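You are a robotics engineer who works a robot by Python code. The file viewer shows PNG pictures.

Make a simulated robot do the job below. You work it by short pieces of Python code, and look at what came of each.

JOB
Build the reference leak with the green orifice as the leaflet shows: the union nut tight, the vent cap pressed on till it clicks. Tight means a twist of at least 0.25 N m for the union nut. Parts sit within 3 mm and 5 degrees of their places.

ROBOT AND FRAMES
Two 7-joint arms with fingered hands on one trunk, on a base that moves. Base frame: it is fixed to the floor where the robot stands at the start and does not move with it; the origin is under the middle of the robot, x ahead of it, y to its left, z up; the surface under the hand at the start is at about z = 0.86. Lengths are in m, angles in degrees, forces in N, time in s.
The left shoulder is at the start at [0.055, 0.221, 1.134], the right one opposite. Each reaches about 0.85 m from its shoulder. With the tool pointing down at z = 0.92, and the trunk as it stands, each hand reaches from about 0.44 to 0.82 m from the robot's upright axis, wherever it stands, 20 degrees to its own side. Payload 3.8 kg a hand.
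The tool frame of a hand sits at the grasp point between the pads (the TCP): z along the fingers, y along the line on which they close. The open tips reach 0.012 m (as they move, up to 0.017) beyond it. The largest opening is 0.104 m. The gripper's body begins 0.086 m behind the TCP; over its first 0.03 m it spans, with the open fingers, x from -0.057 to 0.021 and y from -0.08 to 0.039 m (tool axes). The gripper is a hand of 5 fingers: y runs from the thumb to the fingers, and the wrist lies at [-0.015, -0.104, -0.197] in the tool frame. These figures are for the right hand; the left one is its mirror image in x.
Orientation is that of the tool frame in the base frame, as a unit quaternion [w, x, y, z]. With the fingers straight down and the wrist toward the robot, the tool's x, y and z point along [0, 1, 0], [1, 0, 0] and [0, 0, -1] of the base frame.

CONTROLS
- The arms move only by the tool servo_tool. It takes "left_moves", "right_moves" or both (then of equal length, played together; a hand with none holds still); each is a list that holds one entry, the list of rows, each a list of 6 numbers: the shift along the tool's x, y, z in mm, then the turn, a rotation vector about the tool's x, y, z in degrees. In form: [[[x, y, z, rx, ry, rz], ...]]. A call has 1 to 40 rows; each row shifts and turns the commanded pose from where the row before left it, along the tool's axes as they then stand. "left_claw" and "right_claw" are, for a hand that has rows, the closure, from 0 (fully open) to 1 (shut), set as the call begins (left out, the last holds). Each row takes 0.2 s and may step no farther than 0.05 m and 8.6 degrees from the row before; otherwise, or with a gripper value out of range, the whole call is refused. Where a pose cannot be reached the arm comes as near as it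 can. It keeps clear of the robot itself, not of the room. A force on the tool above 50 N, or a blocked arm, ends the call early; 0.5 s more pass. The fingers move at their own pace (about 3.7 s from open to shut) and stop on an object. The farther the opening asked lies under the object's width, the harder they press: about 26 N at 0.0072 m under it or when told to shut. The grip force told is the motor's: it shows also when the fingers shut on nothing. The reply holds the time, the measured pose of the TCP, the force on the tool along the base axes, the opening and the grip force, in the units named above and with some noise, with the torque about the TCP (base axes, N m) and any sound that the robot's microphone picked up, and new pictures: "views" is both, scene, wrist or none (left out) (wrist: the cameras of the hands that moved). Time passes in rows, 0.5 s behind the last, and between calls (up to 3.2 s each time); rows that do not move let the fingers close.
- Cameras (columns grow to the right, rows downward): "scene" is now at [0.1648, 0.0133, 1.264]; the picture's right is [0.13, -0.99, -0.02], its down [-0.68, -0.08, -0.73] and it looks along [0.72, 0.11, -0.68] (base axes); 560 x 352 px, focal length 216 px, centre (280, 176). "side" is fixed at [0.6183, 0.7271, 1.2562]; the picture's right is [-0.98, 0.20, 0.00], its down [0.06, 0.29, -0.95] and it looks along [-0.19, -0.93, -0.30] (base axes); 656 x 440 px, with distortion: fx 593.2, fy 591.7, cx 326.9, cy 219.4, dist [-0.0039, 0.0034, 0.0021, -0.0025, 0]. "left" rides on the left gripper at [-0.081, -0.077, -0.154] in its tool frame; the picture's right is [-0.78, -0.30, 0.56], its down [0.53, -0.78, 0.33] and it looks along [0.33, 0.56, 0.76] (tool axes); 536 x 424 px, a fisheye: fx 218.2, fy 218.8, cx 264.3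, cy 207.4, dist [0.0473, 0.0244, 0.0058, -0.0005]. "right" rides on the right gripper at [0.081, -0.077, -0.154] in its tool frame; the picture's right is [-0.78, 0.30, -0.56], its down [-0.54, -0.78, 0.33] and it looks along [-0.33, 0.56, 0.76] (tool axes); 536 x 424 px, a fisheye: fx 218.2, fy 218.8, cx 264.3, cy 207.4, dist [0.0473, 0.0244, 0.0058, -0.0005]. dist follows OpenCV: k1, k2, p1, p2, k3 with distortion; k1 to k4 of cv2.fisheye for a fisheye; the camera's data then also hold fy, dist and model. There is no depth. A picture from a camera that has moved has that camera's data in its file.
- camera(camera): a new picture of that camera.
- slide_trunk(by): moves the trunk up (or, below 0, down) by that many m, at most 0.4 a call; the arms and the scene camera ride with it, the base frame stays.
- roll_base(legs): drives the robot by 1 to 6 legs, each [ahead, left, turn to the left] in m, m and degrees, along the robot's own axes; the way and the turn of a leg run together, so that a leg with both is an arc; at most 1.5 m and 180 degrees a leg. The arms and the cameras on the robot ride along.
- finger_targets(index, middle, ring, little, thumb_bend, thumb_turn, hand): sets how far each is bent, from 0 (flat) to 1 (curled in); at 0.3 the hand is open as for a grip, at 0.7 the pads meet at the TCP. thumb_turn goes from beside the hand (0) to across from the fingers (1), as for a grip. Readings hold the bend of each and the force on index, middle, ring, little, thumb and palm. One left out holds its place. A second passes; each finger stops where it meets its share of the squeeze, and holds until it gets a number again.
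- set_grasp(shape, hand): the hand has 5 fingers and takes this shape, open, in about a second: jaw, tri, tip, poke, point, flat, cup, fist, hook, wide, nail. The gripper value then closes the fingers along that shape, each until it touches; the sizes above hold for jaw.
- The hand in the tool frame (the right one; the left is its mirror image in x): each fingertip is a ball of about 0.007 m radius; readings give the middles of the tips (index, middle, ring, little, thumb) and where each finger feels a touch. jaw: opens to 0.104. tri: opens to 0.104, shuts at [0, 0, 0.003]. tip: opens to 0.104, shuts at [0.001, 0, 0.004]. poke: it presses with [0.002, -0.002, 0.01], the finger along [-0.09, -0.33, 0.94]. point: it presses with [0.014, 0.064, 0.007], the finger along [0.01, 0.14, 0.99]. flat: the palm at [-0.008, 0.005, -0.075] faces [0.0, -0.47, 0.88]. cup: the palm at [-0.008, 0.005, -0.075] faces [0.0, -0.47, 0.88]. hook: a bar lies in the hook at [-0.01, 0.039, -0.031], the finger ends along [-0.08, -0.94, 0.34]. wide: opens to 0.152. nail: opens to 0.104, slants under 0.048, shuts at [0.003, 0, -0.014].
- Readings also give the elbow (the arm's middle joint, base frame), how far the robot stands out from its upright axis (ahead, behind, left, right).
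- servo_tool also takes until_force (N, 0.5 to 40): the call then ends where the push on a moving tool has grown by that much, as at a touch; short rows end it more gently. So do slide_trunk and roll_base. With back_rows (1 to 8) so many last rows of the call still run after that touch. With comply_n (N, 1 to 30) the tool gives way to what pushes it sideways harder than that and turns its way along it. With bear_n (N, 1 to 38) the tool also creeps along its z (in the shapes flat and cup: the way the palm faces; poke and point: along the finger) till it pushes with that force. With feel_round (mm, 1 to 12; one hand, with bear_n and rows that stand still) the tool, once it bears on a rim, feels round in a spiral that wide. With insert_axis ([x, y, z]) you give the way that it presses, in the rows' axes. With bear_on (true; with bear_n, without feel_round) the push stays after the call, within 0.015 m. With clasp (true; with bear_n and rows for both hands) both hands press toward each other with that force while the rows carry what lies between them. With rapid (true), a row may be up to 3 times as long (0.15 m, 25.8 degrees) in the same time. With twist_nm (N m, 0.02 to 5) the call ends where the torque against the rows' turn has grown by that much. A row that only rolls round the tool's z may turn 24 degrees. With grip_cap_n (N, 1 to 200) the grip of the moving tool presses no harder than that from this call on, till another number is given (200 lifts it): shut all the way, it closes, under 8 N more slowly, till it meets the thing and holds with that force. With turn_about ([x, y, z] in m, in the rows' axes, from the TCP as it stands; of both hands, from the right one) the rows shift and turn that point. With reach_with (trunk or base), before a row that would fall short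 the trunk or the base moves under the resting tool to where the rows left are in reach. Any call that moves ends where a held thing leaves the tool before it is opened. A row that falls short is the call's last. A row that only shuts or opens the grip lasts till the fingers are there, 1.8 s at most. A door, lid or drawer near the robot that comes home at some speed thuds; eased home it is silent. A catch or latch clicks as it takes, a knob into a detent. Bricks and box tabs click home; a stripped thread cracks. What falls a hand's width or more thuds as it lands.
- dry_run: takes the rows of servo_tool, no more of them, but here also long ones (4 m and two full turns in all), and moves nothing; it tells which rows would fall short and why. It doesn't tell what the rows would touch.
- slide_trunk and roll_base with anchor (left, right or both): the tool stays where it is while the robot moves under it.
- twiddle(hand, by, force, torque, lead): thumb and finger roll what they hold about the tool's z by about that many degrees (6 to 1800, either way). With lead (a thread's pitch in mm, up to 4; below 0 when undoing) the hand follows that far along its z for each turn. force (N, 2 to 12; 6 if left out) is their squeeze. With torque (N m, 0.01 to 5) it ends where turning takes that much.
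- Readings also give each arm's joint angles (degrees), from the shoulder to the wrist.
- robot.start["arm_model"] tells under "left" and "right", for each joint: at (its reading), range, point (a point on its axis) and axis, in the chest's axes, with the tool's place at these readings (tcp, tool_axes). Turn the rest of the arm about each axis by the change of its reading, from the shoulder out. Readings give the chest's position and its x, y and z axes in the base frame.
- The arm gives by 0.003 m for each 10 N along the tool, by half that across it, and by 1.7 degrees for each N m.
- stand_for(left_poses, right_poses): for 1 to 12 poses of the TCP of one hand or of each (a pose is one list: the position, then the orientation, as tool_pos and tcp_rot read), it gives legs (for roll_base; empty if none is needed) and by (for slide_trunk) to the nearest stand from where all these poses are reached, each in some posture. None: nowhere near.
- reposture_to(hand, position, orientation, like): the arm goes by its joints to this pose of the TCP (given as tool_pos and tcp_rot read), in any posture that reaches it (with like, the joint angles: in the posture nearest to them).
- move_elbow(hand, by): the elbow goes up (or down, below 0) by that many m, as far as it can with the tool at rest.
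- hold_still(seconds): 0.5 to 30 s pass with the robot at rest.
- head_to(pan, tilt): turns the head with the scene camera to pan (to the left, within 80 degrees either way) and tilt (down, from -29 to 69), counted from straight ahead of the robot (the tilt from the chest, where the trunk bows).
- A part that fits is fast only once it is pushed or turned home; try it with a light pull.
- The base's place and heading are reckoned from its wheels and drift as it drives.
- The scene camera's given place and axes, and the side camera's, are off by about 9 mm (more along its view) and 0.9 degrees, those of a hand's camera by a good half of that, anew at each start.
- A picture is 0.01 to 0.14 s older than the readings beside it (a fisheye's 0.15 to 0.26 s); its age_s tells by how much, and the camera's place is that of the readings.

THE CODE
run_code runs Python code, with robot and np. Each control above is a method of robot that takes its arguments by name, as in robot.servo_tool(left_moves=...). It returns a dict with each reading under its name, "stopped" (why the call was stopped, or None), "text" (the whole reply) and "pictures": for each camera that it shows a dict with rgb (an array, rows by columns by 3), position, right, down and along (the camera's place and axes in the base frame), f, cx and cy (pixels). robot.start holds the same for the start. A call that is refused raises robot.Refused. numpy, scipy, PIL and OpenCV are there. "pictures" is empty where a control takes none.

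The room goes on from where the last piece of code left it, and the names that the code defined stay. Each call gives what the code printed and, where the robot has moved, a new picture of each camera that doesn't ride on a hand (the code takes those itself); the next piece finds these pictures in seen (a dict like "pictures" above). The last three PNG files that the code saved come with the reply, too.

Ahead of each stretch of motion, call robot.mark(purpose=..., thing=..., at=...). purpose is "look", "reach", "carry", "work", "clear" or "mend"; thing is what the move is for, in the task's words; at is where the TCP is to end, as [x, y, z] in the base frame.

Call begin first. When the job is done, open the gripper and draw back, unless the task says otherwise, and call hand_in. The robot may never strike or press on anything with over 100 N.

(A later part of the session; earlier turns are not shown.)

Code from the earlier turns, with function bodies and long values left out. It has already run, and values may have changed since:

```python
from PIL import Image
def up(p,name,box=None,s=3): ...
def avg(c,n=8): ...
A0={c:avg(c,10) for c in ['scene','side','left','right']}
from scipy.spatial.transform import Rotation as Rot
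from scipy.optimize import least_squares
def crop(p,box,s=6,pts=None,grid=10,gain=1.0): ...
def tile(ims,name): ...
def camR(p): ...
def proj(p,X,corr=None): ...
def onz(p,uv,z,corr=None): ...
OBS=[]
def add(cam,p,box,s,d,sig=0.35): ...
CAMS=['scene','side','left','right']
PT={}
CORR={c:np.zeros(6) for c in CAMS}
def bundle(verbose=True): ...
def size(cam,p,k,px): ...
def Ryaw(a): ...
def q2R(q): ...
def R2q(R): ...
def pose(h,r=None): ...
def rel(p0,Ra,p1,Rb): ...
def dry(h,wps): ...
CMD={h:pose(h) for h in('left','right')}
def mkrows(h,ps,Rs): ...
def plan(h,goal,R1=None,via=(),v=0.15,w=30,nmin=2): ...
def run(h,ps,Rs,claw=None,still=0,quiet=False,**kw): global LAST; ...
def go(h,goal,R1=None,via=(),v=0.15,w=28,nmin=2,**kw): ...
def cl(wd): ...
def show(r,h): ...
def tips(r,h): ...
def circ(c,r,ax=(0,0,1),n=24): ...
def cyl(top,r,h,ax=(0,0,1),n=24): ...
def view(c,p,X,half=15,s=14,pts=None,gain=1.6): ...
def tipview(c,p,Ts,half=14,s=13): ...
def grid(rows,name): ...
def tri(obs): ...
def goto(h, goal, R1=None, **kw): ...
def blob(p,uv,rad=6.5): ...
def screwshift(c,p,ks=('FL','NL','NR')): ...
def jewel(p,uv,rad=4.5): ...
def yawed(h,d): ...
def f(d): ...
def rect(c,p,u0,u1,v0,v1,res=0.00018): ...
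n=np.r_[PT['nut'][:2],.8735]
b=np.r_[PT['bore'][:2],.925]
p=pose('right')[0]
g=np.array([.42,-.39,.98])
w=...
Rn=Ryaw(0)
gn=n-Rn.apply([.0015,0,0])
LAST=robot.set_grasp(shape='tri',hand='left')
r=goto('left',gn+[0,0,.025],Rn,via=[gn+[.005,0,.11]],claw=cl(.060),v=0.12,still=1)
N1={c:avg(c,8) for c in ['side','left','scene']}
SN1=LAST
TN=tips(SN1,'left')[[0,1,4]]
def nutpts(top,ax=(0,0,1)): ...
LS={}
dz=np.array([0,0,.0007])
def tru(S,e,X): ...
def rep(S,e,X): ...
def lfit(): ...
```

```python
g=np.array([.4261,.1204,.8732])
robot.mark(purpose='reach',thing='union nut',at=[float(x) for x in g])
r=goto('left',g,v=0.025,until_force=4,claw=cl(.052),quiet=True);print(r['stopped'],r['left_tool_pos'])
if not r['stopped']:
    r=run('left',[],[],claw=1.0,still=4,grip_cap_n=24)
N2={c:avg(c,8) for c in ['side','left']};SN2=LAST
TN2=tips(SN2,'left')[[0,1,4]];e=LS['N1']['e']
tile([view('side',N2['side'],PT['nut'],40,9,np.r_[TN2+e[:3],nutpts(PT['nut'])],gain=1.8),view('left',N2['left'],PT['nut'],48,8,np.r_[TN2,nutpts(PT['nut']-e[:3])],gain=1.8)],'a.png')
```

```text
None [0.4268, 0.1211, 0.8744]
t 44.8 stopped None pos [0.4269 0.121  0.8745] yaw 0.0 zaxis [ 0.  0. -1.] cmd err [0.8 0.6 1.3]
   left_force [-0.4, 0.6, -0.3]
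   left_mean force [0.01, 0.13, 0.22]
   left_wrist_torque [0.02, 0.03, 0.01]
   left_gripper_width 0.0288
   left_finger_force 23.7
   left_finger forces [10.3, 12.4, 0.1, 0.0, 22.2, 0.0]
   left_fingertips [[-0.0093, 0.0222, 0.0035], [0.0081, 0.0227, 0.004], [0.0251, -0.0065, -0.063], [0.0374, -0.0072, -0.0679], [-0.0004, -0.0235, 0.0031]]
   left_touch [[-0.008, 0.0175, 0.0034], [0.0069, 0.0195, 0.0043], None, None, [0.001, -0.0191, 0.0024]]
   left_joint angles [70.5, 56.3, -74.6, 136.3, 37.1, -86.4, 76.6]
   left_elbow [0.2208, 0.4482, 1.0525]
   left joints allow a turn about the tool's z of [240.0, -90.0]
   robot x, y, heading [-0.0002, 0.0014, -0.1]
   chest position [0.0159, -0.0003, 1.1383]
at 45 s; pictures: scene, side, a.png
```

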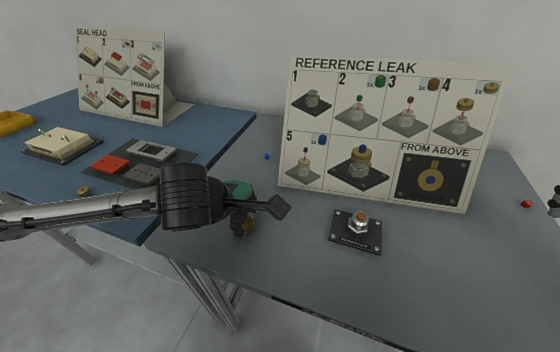

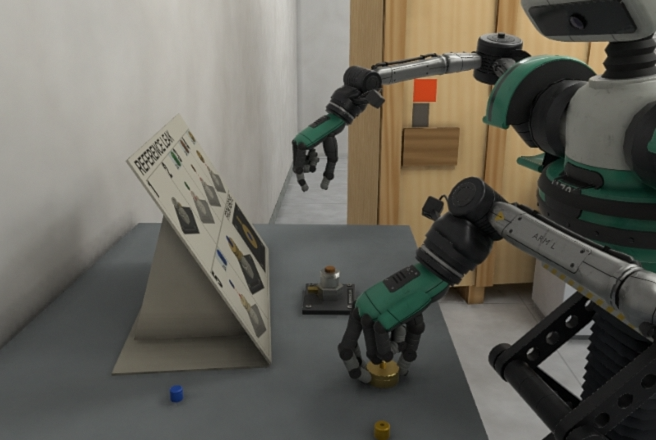

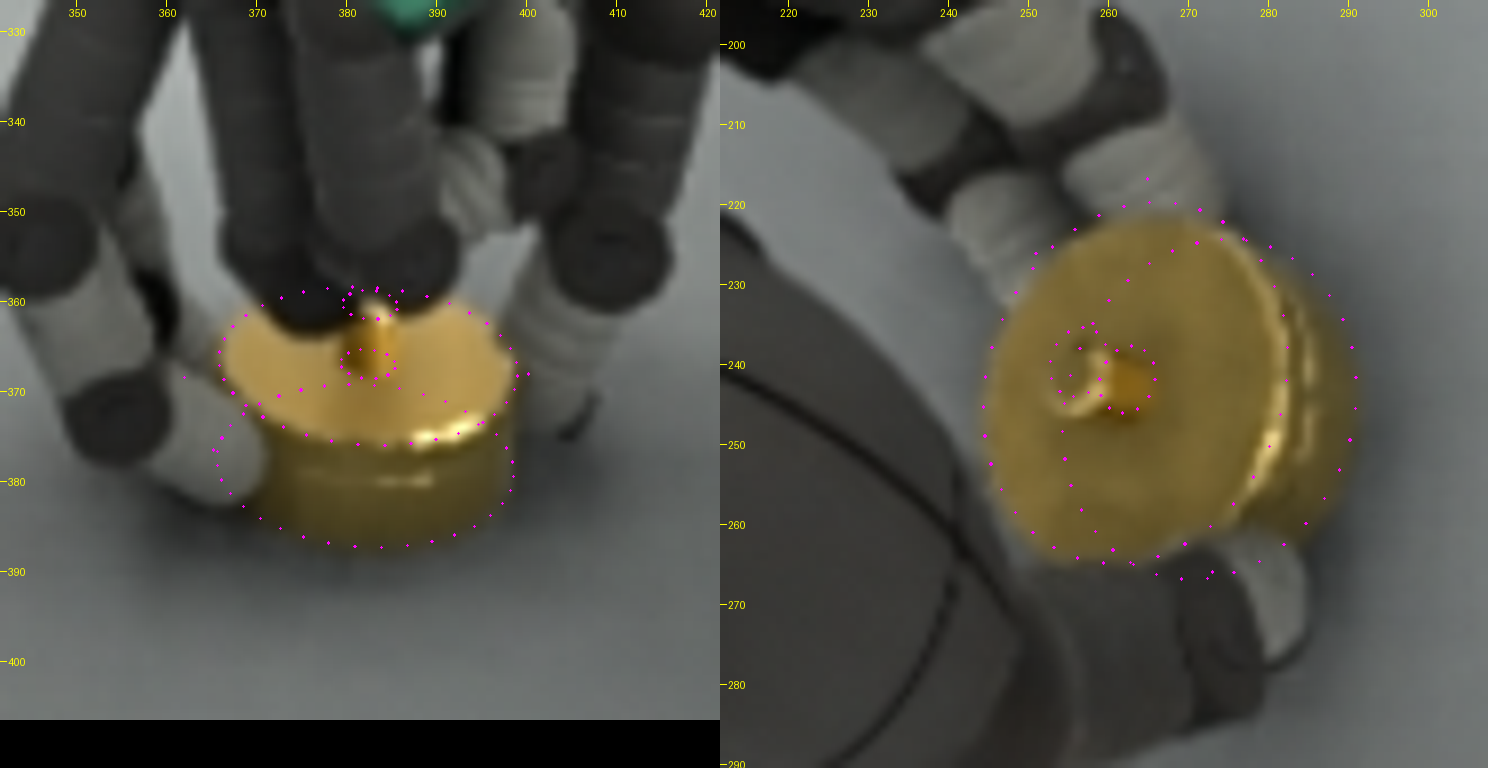

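```python
Rg=yawed('left',25)
g=np.r_[PT['bore'][:2]-e[:2],.936];p=pose('left')[0]
robot.mark(purpose='carry',thing='union nut',at=[float(x) for x in g])
r=goto('left',g,Rg,via=[np.r_[p[:2],0.95],np.r_[g[:2],0.965]],v=0.08,still=2)
N3={c:avg(c,8) for c in CAMS};SN3=LAST
p,R=pose('left');top=p+R.apply([-.0004,-.0006,-.001])
def neck(d=0): return np.r_[circ(PT['bore']+d-[0,0,.001],.015,n=30),circ(PT['btop']+d,.0076,n=16),[PT[k]+d for k in('FL','FR','NL','NR')]]
tile([view('side',N3['side'],PT['bore']+[0,0,.01],32,11,np.r_[nutpts(top+e[:3]),neck()],gain=1.8),view('left',N3['left'],PT['bore'],70,6,np.r_[nutpts(top),neck(-e[:3])],gain=1.8)],'a.png')
tile([view('scene',N3['scene'],PT['bore']+[0,0,.01],32,10,np.r_[nutpts(top+e[:3]),neck()],gain=1.8),Image.fromarray(N3['right']['rgb'])],'b.png')
```

```text
t 49.3 stopped None pos [ 0.445  -0.11    0.9355] yaw 24.9 zaxis [ 0.  0. -1.] cmd err [ 0.1  0.8 -0.5]
   left_force [-0.2, 0.1, -1.0]
   left_mean force [0.53, -0.06, -1.27]
   left_wrist_torque [-0.02, -0.01, -0.02]
   left_gripper_width 0.0291
   left_finger_force 23.8
   left_finger forces [10.6, 12.7, 0.1, 0.1, 22.7, 0.0]
   left_fingertips [[-0.0093, 0.0222, 0.0035], [0.0094, 0.0227, 0.0033], [0.025, -0.0051, -0.0662], [0.0364, -0.0061, -0.0704], [-0.0004, -0.0235, 0.0031]]
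   left_touch [[-0.0076, 0.0178, 0.0049], [0.0074, 0.019, 0.004], None, None, [0.0006, -0.0192, 0.0032]]
   left_joint angles [105.3, -0.9, -95.1, 95.0, 63.6, -102.8, 118.1]
   left_elbow [0.3469, 0.1852, 1.1629]
   left joints allow a turn about the tool's z of [220.0, -70.0]
   robot x, y, heading [-0.0002, 0.0014, -0.1]
   chest position [0.016, -0.0007, 1.1405]
at 49 s; pictures: scene, side, a.png, b.png
```

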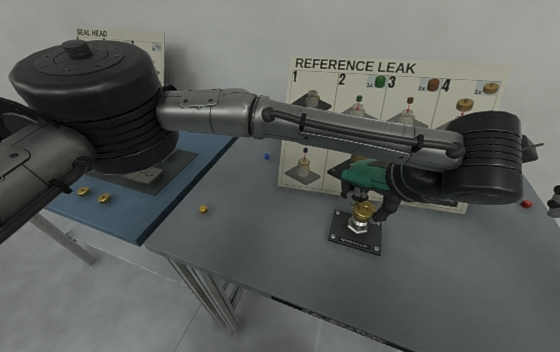

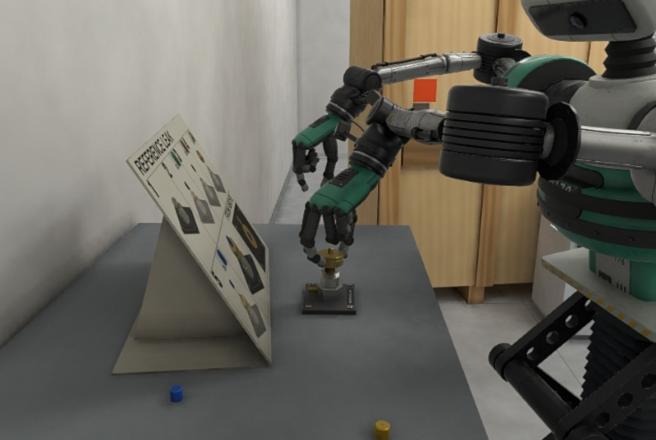

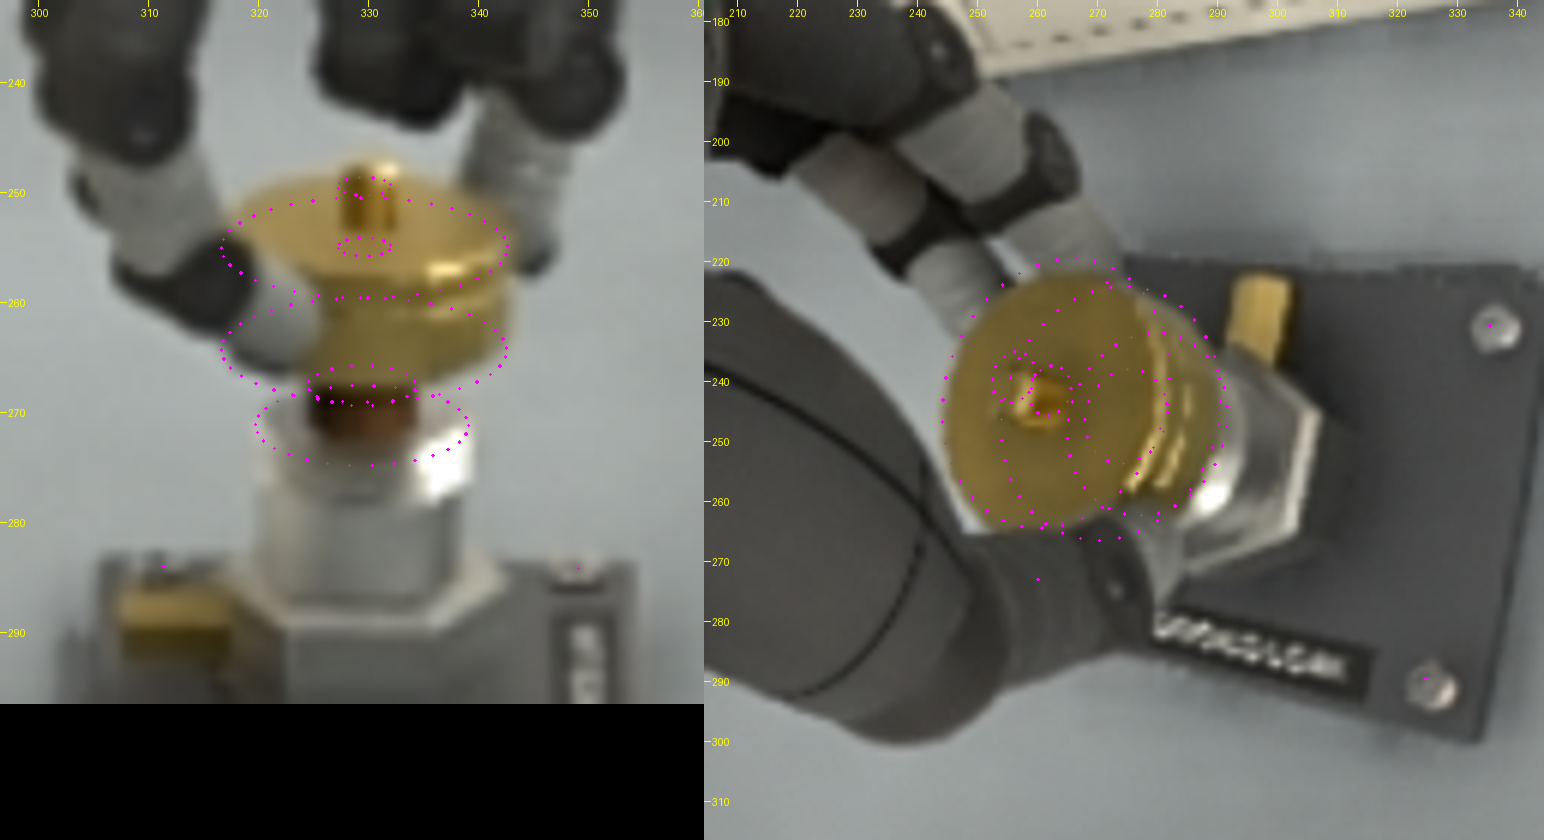

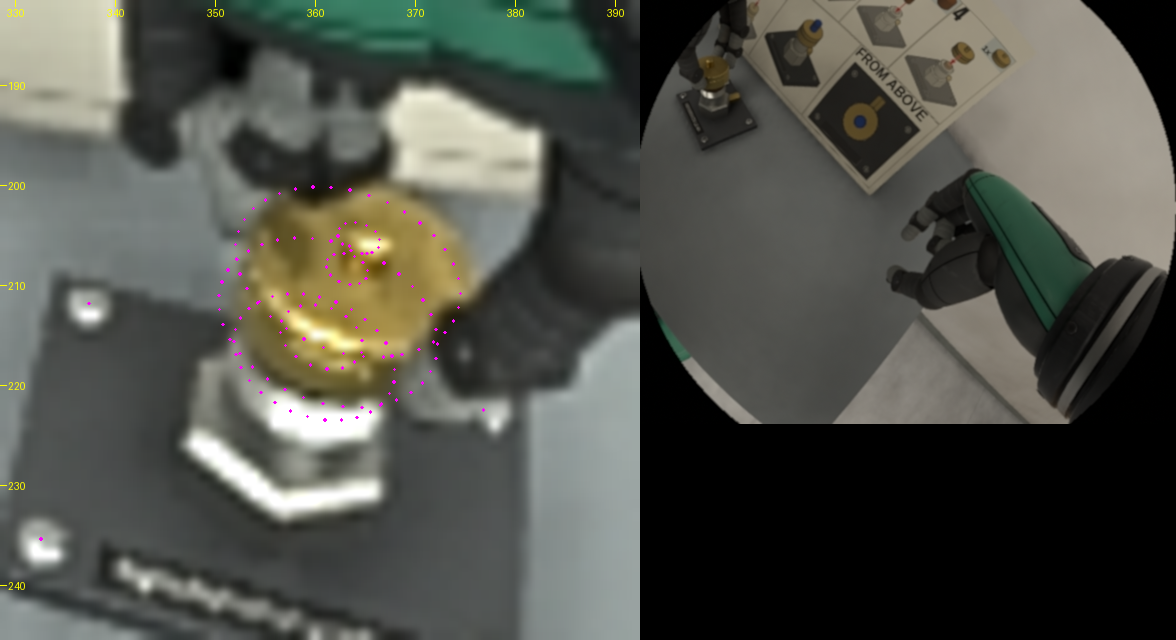

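```python
t0=top+e[:3]
def f(d):
    return np.r_[(proj(N3['side'],t0+d,CORR['side'])-proj(N3['side'],t0,CORR['side']))[0]-[.4,-1.9],
      (proj(N3['left'],top+d,CORR['left'])-proj(N3['left'],top,CORR['left']))[0]-[-1.2,.2],
      .5*((proj(N3['scene'],t0+d,CORR['scene'])-proj(N3['scene'],t0,CORR['scene']))[0]-[.8,-1.4])]
s=least_squares(f,np.zeros(3),x_scale=.001);tn=t0+s.x;print(s.fun,(tn-PT['bore'])*1e3)
tile([view('side',N3['side'],PT['bore']+[0,0,.015],22,16,np.r_[nutpts(tn)],gain=1.8),view('right',N3['right'],PT['bore']+[0,0,.0],40,9,np.r_[nutpts(tn),neck()],gain=2.2)],'a.png')
```

```text
[ 0.00209462 -0.03988246 -0.03372552 -0.07878209  0.02502748  0.39239416] [-1.01403931 -0.52864786 28.74225888]
at 49 s; pictures: a.png
```

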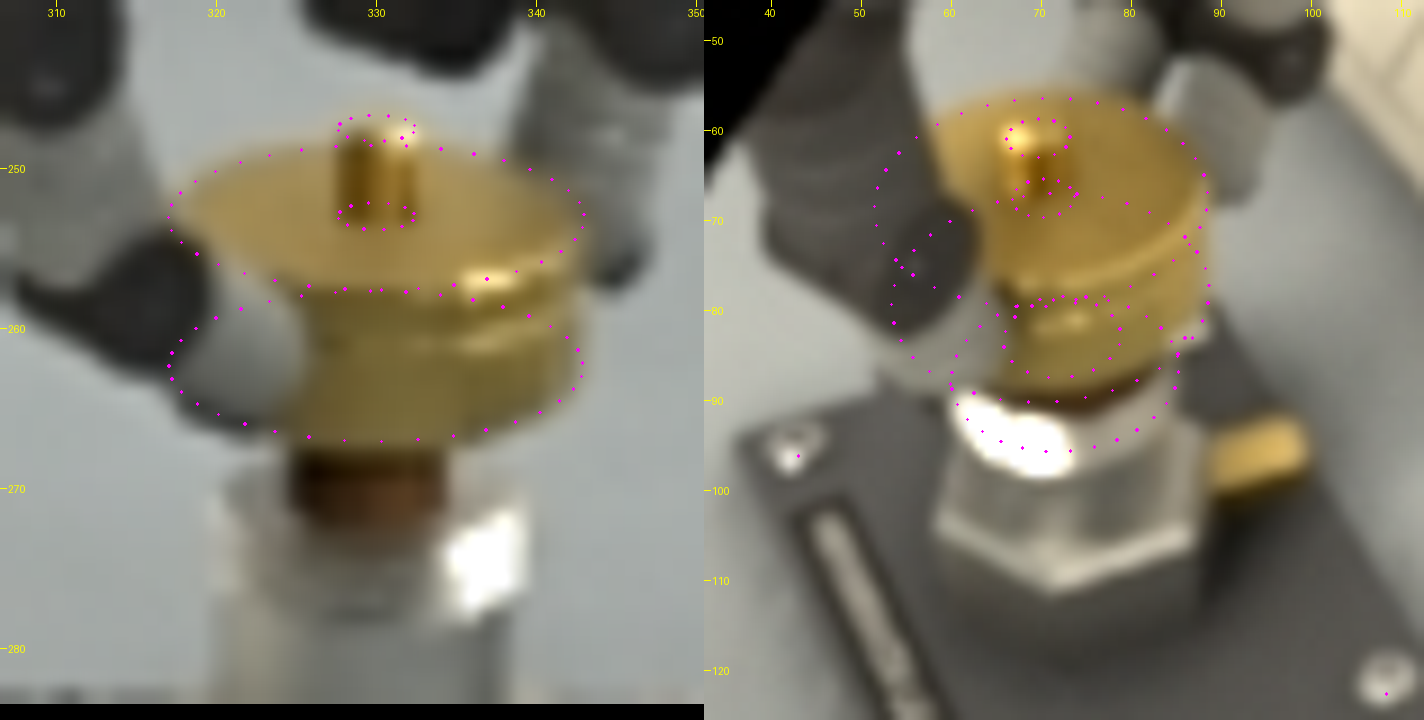

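```python
c0=CMD['left'][0].copy();Rg=CMD['left'][1];d=np.array([.0008,.0005,0])
g=c0+d+[0,0,-.021]
robot.mark(purpose='carry',thing='union nut',at=[float(x) for x in c0+d+[0,0,-.015]])
r=go('left',g,via=[c0+d+[0,0,-.004]],v=0.008,until_force=4)
CMD['left']=(CMD['left'][0],Rg)
N4={c:avg(c,8) for c in CAMS};SN4=LAST
t4=PT['bore']+[0,0,.0287+pose('left')[0][2]-pose('left',SN3)[0][2]];print(t4-PT['bore'])
sh=screwshift('left',N4['left'],('FR','NR'));print(screwshift('left',N3['left'],('FR','NR')))
tile([view('side',N4['side'],PT['bore']+[0,0,.008],22,12,np.r_[nutpts(t4)],gain=1.8),view('right',N4['right'],PT['bore']+[0,0,.005],30,9,np.r_[nutpts(t4)],gain=2.2),crop(N4['left'],(238,215,298,275),9,proj(N4['left'],nutpts(t4),CORR['left'])+sh,gain=1.8)],'a.png')
```

```text
t 52.0 stopped stopped in row 11 (left hand): the force on the tool changed by as much as was asked; the commanded pose now lies on the row's line, as far along as the tool got pos [ 0.4467 -0.1096  0.9241] yaw 24.8 zaxis [-0.001 -0.002 -1.   ] cmd err [1.  0.7 9.1]
   left_force [0.2, -1.1, 0.1]
   left_wrist_torque [0.0, -0.03, -0.01]
   left_gripper_width 0.0284
   left_finger_force 24.3
   left_finger forces [9.9, 12.5, 0.1, 0.1, 22.5, 0.0]
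   left_fingertips [[-0.0075, 0.0208, 0.0042], [0.0085, 0.0234, 0.0043], [0.0255, -0.0041, -0.0651], [0.0364, -0.0061, -0.0704], [-0.0009, -0.0237, 0.003]]
   left_touch [[-0.007, 0.0167, 0.0041], [0.0079, 0.0177, 0.004], None, None, [0.0008, -0.0198, 0.0032]]
   left_joint angles [104.1, -0.8, -96.1, 94.8, 62.4, -101.9, 118.4]
   left_elbow [0.346, 0.1863, 1.1563]
   left joints allow a turn about the tool's z of [220.0, -70.0]
   robot x, y, heading [-0.0002, 0.0014, -0.1]
   chest position [0.0159, -0.0006, 1.1404]
   stopped in row 11 (left hand) the force on the tool changed by as much as was asked; the commanded pose now lies on the row's line, as far along as the tool got
time_s: 52.0
left_tool_pos: [0.4467, -0.1096, 0.9241]
left_tcp_rot: [0.0, 0.539, 0.843, -0.001]
left_force: [0.2, -1.1, 0.1]
left_wrist_torque: [0.0, -0.03, -0.01]
left_gripper_width: 0.0284
left_finger_force: 24.3
left_shape: tri
left_bend: [0.6, 0.58, 1.0, 1.0, 0.57, 1.0]
left_finger forces: [9.9, 12.5, 0.1, 0.1, 22.5, 0.0]
left_fingertips: [[-0.0075, 0.0208, 0.0042], [0.0085, 0.0234, 0.0043], [0.0255, -0.0041, -0.0651], [0.0364, -0.0061, -0.0704], [-0.0009, -0.0237, 0.003]]
left_touch: [[-0.0
[0.     0.     0.0173]
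[[3.29, -0.02], [2.94, 0.84]]
[[3.29, 0.12], [3.39, 1.43]]
[3.33757161 0.77104488]
at 52 s; pictures: scene, side, a.png
```

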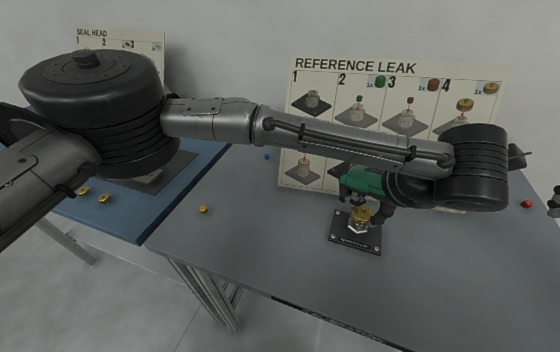

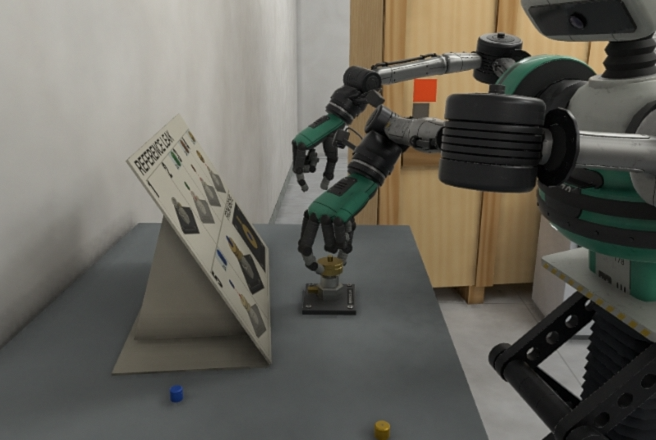

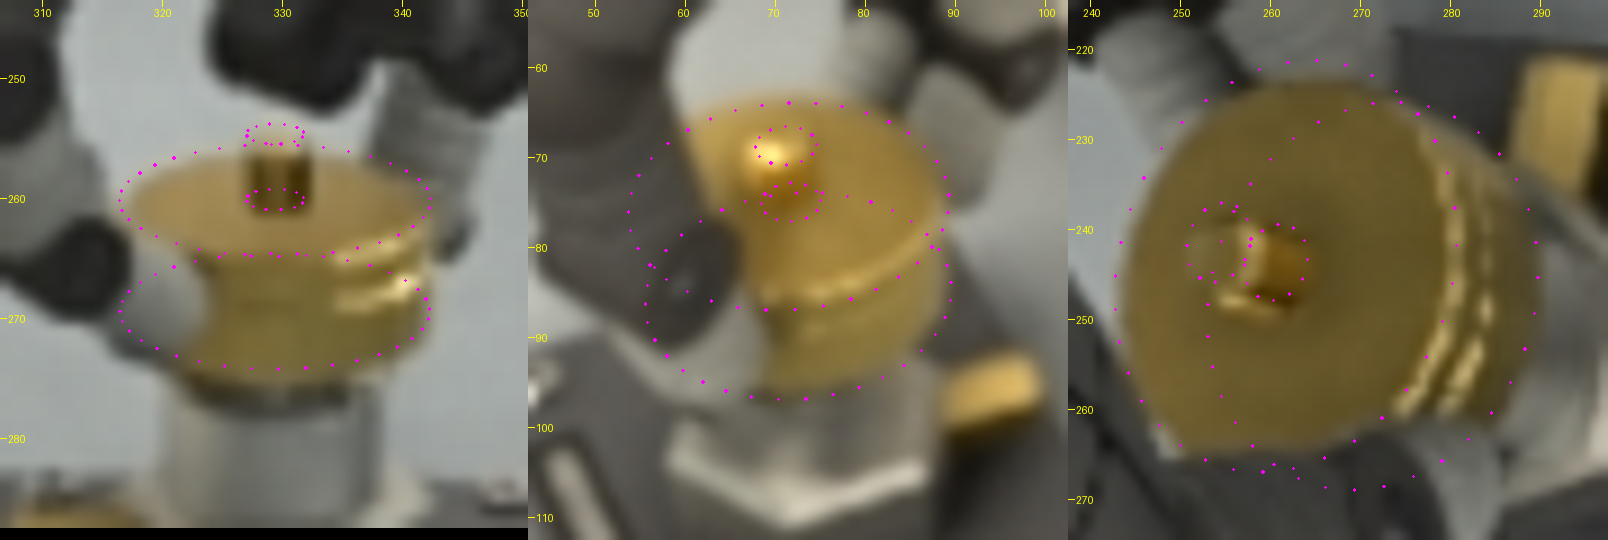

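```python
def turn(steps,about=(.0003,-.001,0),**kw):
    global LAST
    r=robot.servo_tool(left_moves=[[[0,0,0,0,0,float(a)] for a in steps]],turn_about=list(about),**kw);LAST=r
    show(r,'left');CMD['left']=pose('left');return r
def nutview(name,dz):
    A={c:avg(c,6) for c in CAMS};t=PT['bore']+[0,0,dz]
    tile([view('side',A['side'],PT['bore']+[0,0,-.005],32,9,np.r_[nutpts(t),neck()[-4:]],gain=1.8),view('right',A['right'],PT['bore']+[0,0,-.005],42,7,np.r_[nutpts(t),neck()[-4:]],gain=2.2),view('scene',A['scene'],PT['bore']+[0,0,-.02],28,9,np.r_[nutpts(t),neck()[-4:]],gain=1.8)],name);return A
robot.mark(purpose='work',thing='union nut',at=[float(x) for x in pose('left')[0]])
r=turn([3,5]+[7.4]*10+[5,3],bear_n=5,twist_nm=0.2)
N5=nutview('a.png',.0167+pose('left')[0][2]-.9241);SN5=LAST
```

```text
t 55.2 stopped None pos [ 0.4434 -0.1108  0.9233] yaw -65.0 zaxis [ 0.007  0.006 -1.   ] cmd err [-3.3 -1.2 -0.8]
   left_force [-4.5, 2.6, 4.3]
   left_wrist_torque [0.01, 0.0, 0.05]
   left_gripper_width 0.0273
   left_finger_force 23.3
   left_finger forces [9.0, 11.3, 0.0, 0.1, 25.9, 0.0]
   left_fingertips [[-0.0087, 0.0192, 0.0042], [0.0084, 0.0218, 0.0042], [0.0255, -0.0041, -0.0651], [0.0364, -0.0061, -0.0704], [-0.0003, -0.025, 0.0023]]
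   left_touch [[-0.0073, 0.0152, 0.0041], [0.0076, 0.0165, 0.0045], None, None, [0.0004, -0.0212, 0.0025]]
   left_joint angles [100.1, 23.0, -93.2, 104.4, 77.6, -52.1, 20.9]
   left_elbow [0.3355, 0.3064, 1.1381]
   left joints allow a turn about the tool's z of [130.0, -160.0]
   robot x, y, heading [-0.0002, 0.0014, -0.1]
   chest position [0.0147, 0.0002, 1.1397]
at 55 s; pictures: scene, side, a.png
```

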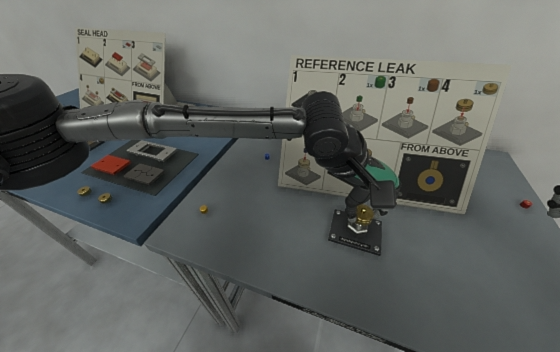

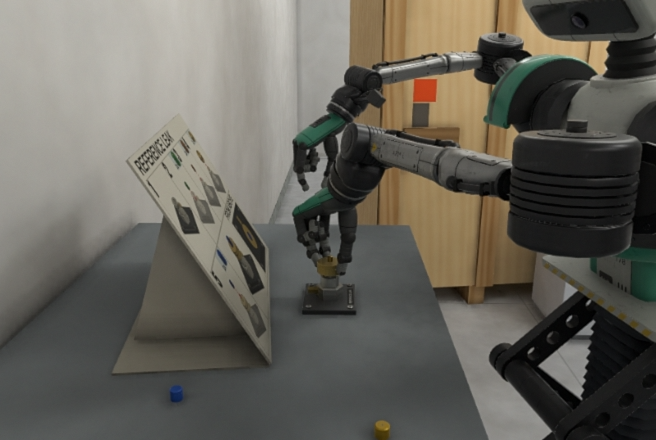

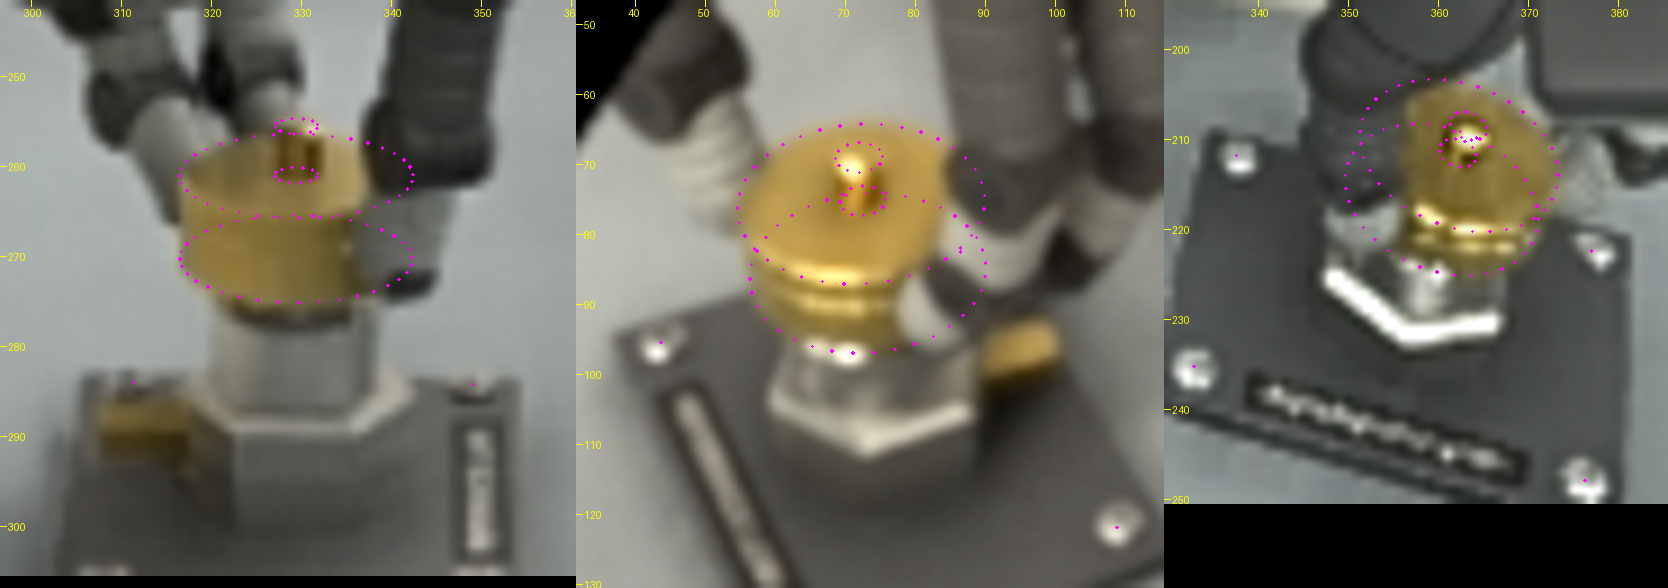

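```python
def turn(steps,about=(.0003,-.001,0),shift=(0,0,0),**kw):
    global LAST
    rows=[[0.,0.,0.,0.,0.,float(a)] for a in steps]
    for i in(0,1): rows[i][:3]=[float(x)/2 for x in shift]
    r=robot.servo_tool(left_moves=[rows],turn_about=list(about),**kw);LAST=r
    show(r,'left');CMD['left']=pose('left');return r
r=turn([3,5]+[7.2]*11+[5,3],about=(.0002,-.0022,0),shift=(-.6,-1,0),bear_n=5,twist_nm=0.2)
N6=nutview('a.png',.0167+pose('left')[0][2]-.9241);SN6=LAST
```

```text
t 58.6 stopped None pos [ 0.443  -0.1067  0.922 ] yaw -159.9 zaxis [ 0.002 -0.004 -1.   ] cmd err [-0.4  4.1 -1.3]
   left_force [1.2, 6.2, 5.7]
   left_wrist_torque [0.02, 0.01, 0.05]
   left_gripper_width 0.0274
   left_finger_force 24.4
   left_finger forces [9.6, 12.1, 0.0, 0.0, 26.0, 0.0]
   left_fingertips [[-0.0083, 0.0208, 0.0033], [0.009, 0.0216, 0.0039], [0.0255, -0.0041, -0.0651], [0.0364, -0.0061, -0.0704], [-0.0006, -0.0246, 0.0027]]
   left_touch [[-0.0069, 0.016, 0.0044], [0.0082, 0.0172, 0.0033], None, None, [0.0012, -0.0213, 0.0027]]
   left_joint angles [91.3, -3.8, -79.2, 54.1, 113.9, -101.4, -98.0]
   left_elbow [0.3436, 0.1727, 1.1001]
   left joints allow a turn about the tool's z of [40.0, -260.0]
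   robot x, y, heading [-0.0001, 0.0014, -0.1]
   chest position [0.0152, -0.0004, 1.1388]
at 59 s; pictures: scene, side, a.png
```

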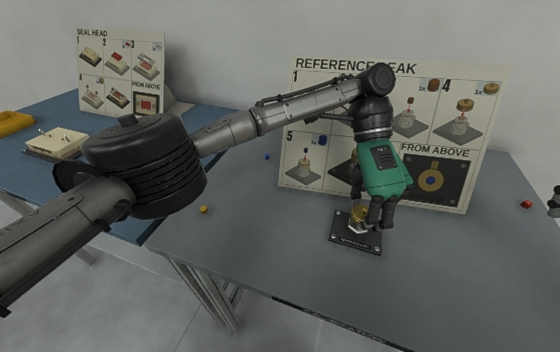

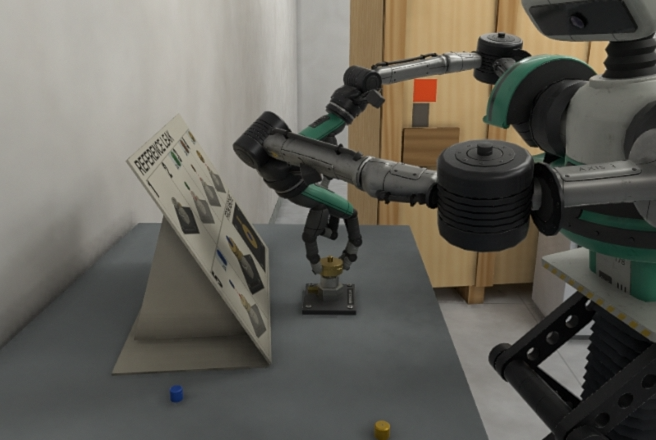

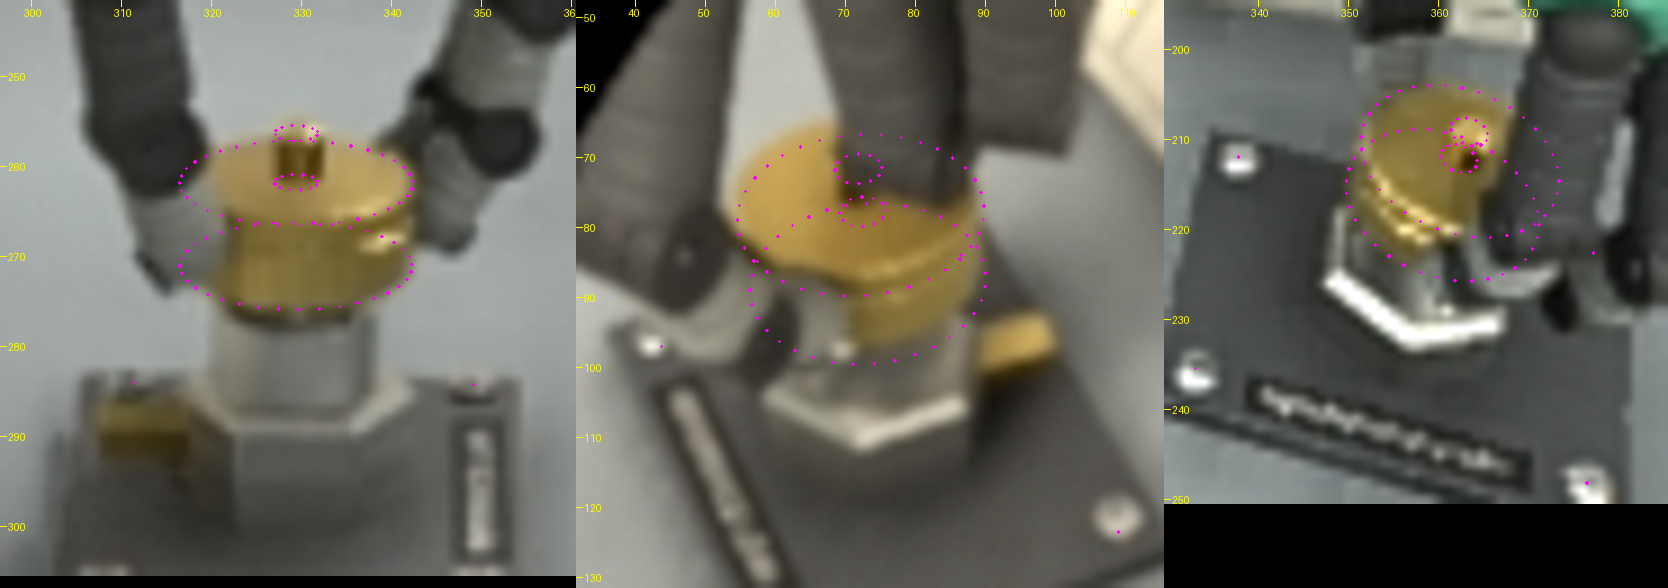

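```python
def yawof(R): M=R.as_matrix();return np.degrees(np.arctan2(M[1,1],M[0,1]))
def regrip(y1,g,mid):
    p0,Ra=CMD['left'];y0=yawof(Ra)
    if y0>90:y0-=360
    Rb=Ryaw(y0+4);Rc=Ryaw(y0+12)
    ps=[p0]*3+[.5*(p0+mid),mid];Rs=[Ra]*3+[Rb,Rc]
    n=int(np.ceil((y1-y0-24)/12))
    for y in np.linspace(y0+12,y1-12,n+1)[1:]: ps.append(mid);Rs.append(Ryaw(y))
    ps+=[.5*(mid+g),g];Rs+=[Ryaw(y1-4),Ryaw(y1)]
    global LAST
    rows=np.round(mkrows('left',ps,Rs),4).tolist()
    r=robot.servo_tool(left_moves=[rows],left_claw=cl(.054));LAST=r;CMD['left']=(g,Rs[-1]);show(r,'left');return r
g=np.array([.4459,-.1098,.9218])
robot.mark(purpose='work',thing='union nut',at=[float(x) for x in g])
r=regrip(25,g,np.array([.4443,-.1080,.9225]))
N7=nutview('a.png',.0153);SN7=LAST
p,R=pose('left');top=p+R.apply([0,-.0005,-.002])
view('left',N7['left'],top,55,7,np.r_[nutpts(top),tips(r,'left')[[0,1,4]]],gain=1.8).save('b.png')
```

```text
t 65.6 stopped None pos [ 0.4454 -0.1115  0.92  ] yaw 24.4 zaxis [-0.005  0.003 -1.   ] cmd err [-0.5 -1.7 -1.8]
   left_force [-0.7, 0.3, -0.1]
   left_wrist_torque [0.01, 0.02, -0.02]
   left_gripper_width 0.0536
   left_finger_force 0.1
   left_finger forces [0.0, 0.0, 0.0, 0.0, 0.0, 0.0]
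   left_fingertips [[-0.0086, 0.0338, 0.0035], [0.0074, 0.0343, 0.0041], [0.0244, -0.0076, -0.0548], [0.0367, -0.0093, -0.062], [0.0, -0.0348, 0.003]]
   left_joint angles [100.1, -1.0, -93.6, 94.5, 58.6, -104.4, 116.6]
   left_elbow [0.3474, 0.1871, 1.1377]
   left joints allow a turn about the tool's z of [220.0, -70.0]
   robot x, y, heading [-0.0002, 0.0014, -0.1]
   chest position [0.0151, 0.0007, 1.1397]
at 66 s; pictures: scene, side, a.png, b.png
```

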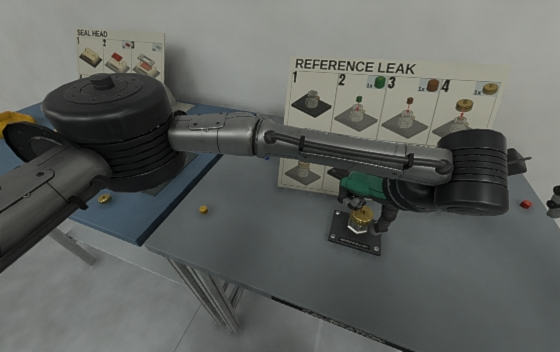

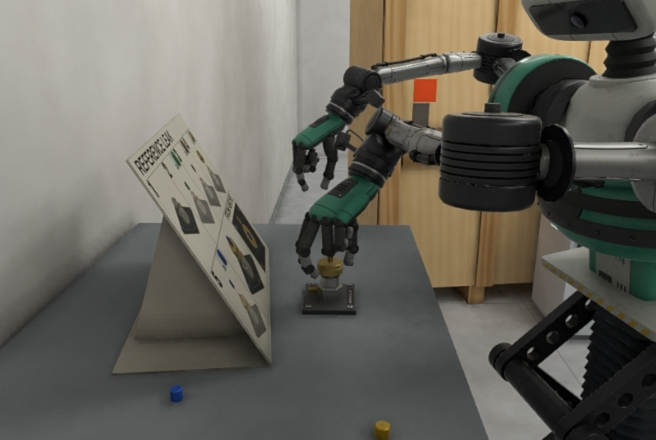

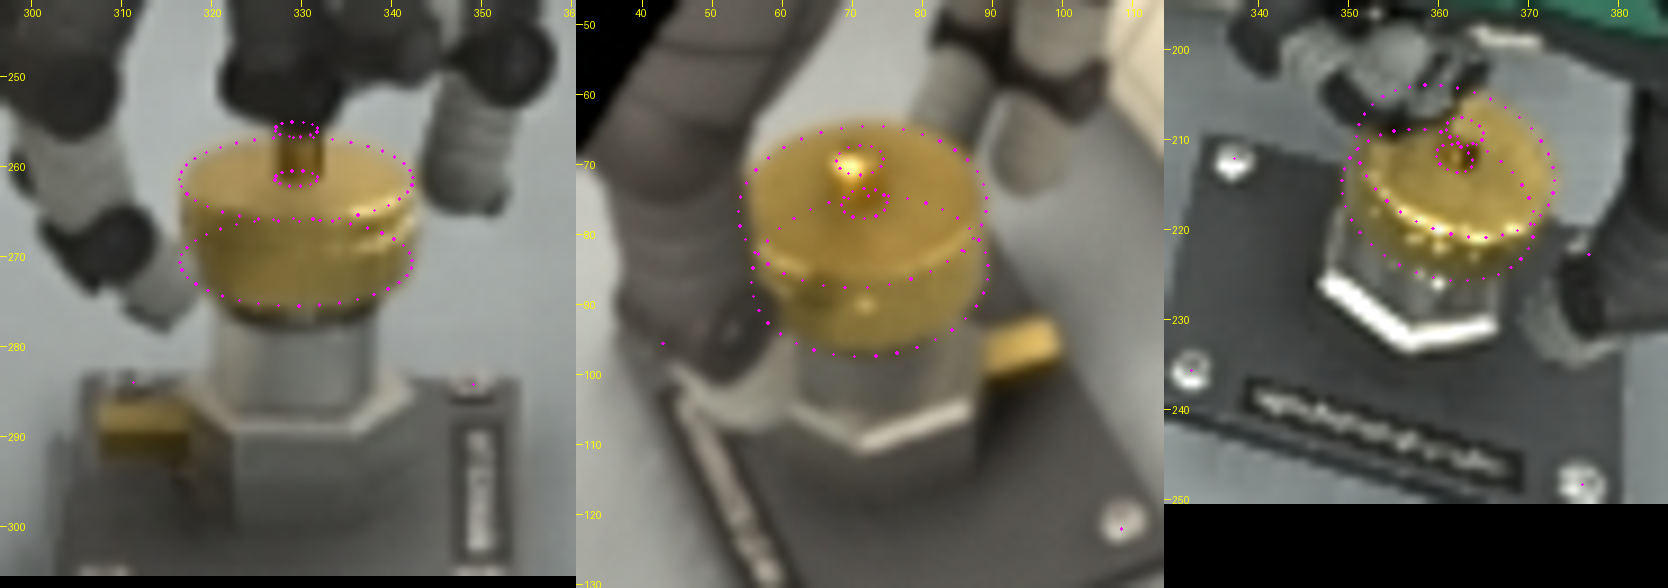

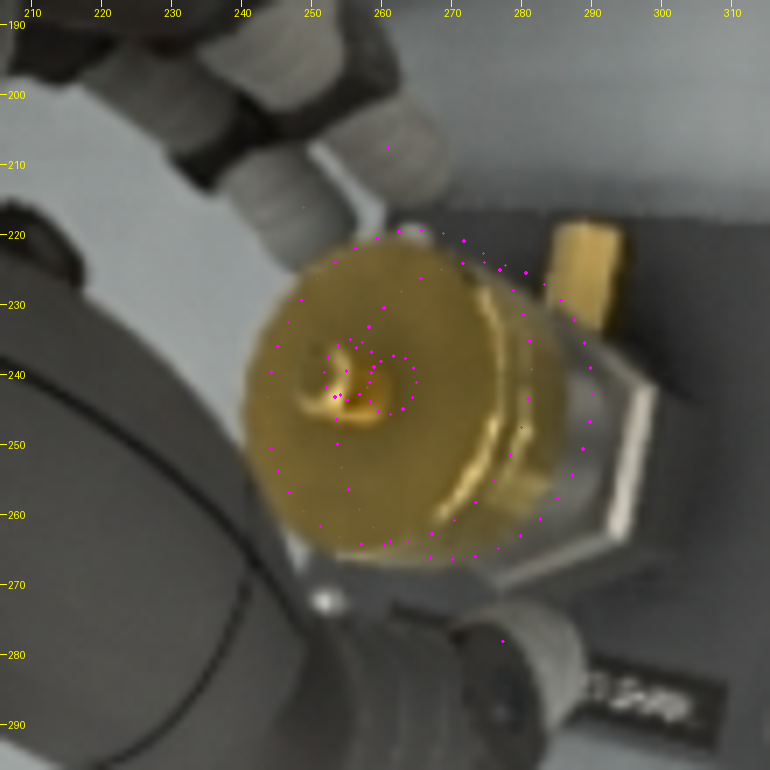

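```python
c0=CMD['left'][0].copy()
r=go('left',c0+[-.0007,.0019,.0005],claw=1.0,grip_cap_n=13,still=4,quiet=True);print(r['left_finger forces'],r['left_tool_pos'])
if r['left_finger_force']<6: r=run('left',[],[],still=1,claw=1.0,quiet=True)
show(r,'left')
def axis_at(y): return np.array([np.interp(y,[-160,-110,-65,25],[.4455,.4430,.4422,.4457]),np.interp(y,[-160,-110,-65,25],[-.1065,-.1070,-.1083,-.1098])])
def stroke(y1,step=5.5,**kw):
    p0,R=pose('left');y0=yawof(CMD['left'][1]);CMD['left']=(p0,CMD['left'][1]);R0_=CMD['left'][1]
    n=int(np.ceil(abs(y1-y0)/step));w=np.ones(n+1);w[0]=w[-1]=.5;ys=y0+(y1-y0)*np.cumsum(w)/w.sum()
    f=lambda y:np.r_[axis_at(y),0]-Ryaw(y).apply([0,-.001,0])
    ps=[p0+f(y)-f(y0) for y in ys];Rs=[Rot.from_euler('z',y-y0,degrees=True)*R0_ for y in ys]
    return run('left',ps,Rs,**kw)
r=stroke(-160,bear_n=3,twist_nm=0.14)
N8=nutview('a.png',.0145);SN8=LAST
```

```text
[4.8, 3.9, 0.1, 0.1, 6.9, 0.1] [0.4441, -0.1118, 0.9197]
t 67.4 stopped None pos [ 0.4441 -0.1118  0.9197] yaw 24.4 zaxis [-0.005  0.003 -1.   ] cmd err [-1.1 -3.9 -2.6]
   left_force [2.3, -0.7, -1.2]
   left_mean force [1.46, 0.29, 0.26]
   left_wrist_torque [-0.01, -0.05, -0.03]
   left_gripper_width 0.033
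   left_finger_force 9.9
   left_finger forces [4.8, 3.9, 0.1, 0.1, 6.9, 0.1]
   left_fingertips [[-0.0088, 0.0228, 0.0041], [0.0095, 0.0263, 0.0041], [0.0251, -0.0066, -0.0595], [0.0362, -0.0076, -0.0653], [-0.0002, -0.0243, 0.0027]]
   left_touch [[-0.007, 0.0195, 0.0041], [0.0077, 0.0213, 0.0034], None, None, [0.0001, -0.0178, 0.0034]]
   left_joint angles [100.1, -0.7, -93.5, 94.8, 58.6, -104.5, 116.6]
   left_elbow [0.3465, 0.1905, 1.14]
   left joints allow a turn about the tool's z of [220.0, -70.0]
   robot x, y, heading [-0.0002, 0.0014, -0.1]
   chest position [0.0155, 0.0007, 1.1397]
t 74.8 stopped None pos [ 0.4454 -0.1063  0.9184] yaw -159.8 zaxis [ 0.002 -0.001 -1.   ] cmd err [ 3.3  3.  -1.3]
   left_force [1.9, 6.3, 2.5]
   left_wrist_torque [0.04, -0.07, 0.05]
   left_gripper_width 0.0324
   left_finger_force 12.7
   left_finger forces [6.0, 3.8, 0.0, 0.0, 13.5, 0.1]
   left_fingertips [[-0.0085, 0.0212, 0.0047], [0.008, 0.0237, 0.0033], [0.0262, -0.004, -0.066], [0.0373, -0.0059, -0.0702], [0.0008, -0.025, 0.0027]]
   left_touch [[-0.0064, 0.0168, 0.0047], [0.0076, 0.0193, 0.0047], None, None, [-0.0006, -0.0203, 0.0028]]
   left_joint angles [90.3, -4.0, -78.3, 53.8, 112.4, -101.9, -98.2]
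   left_elbow [0.3411, 0.1736, 1.0955]
   left joints allow a turn about the tool's z of [40.0, -260.0]
   robot x, y, heading [-0.0002, 0.0014, -0.1]
   chest position [0.0159, 0.0, 1.14]
at 75 s; pictures: scene, side, a.png
```

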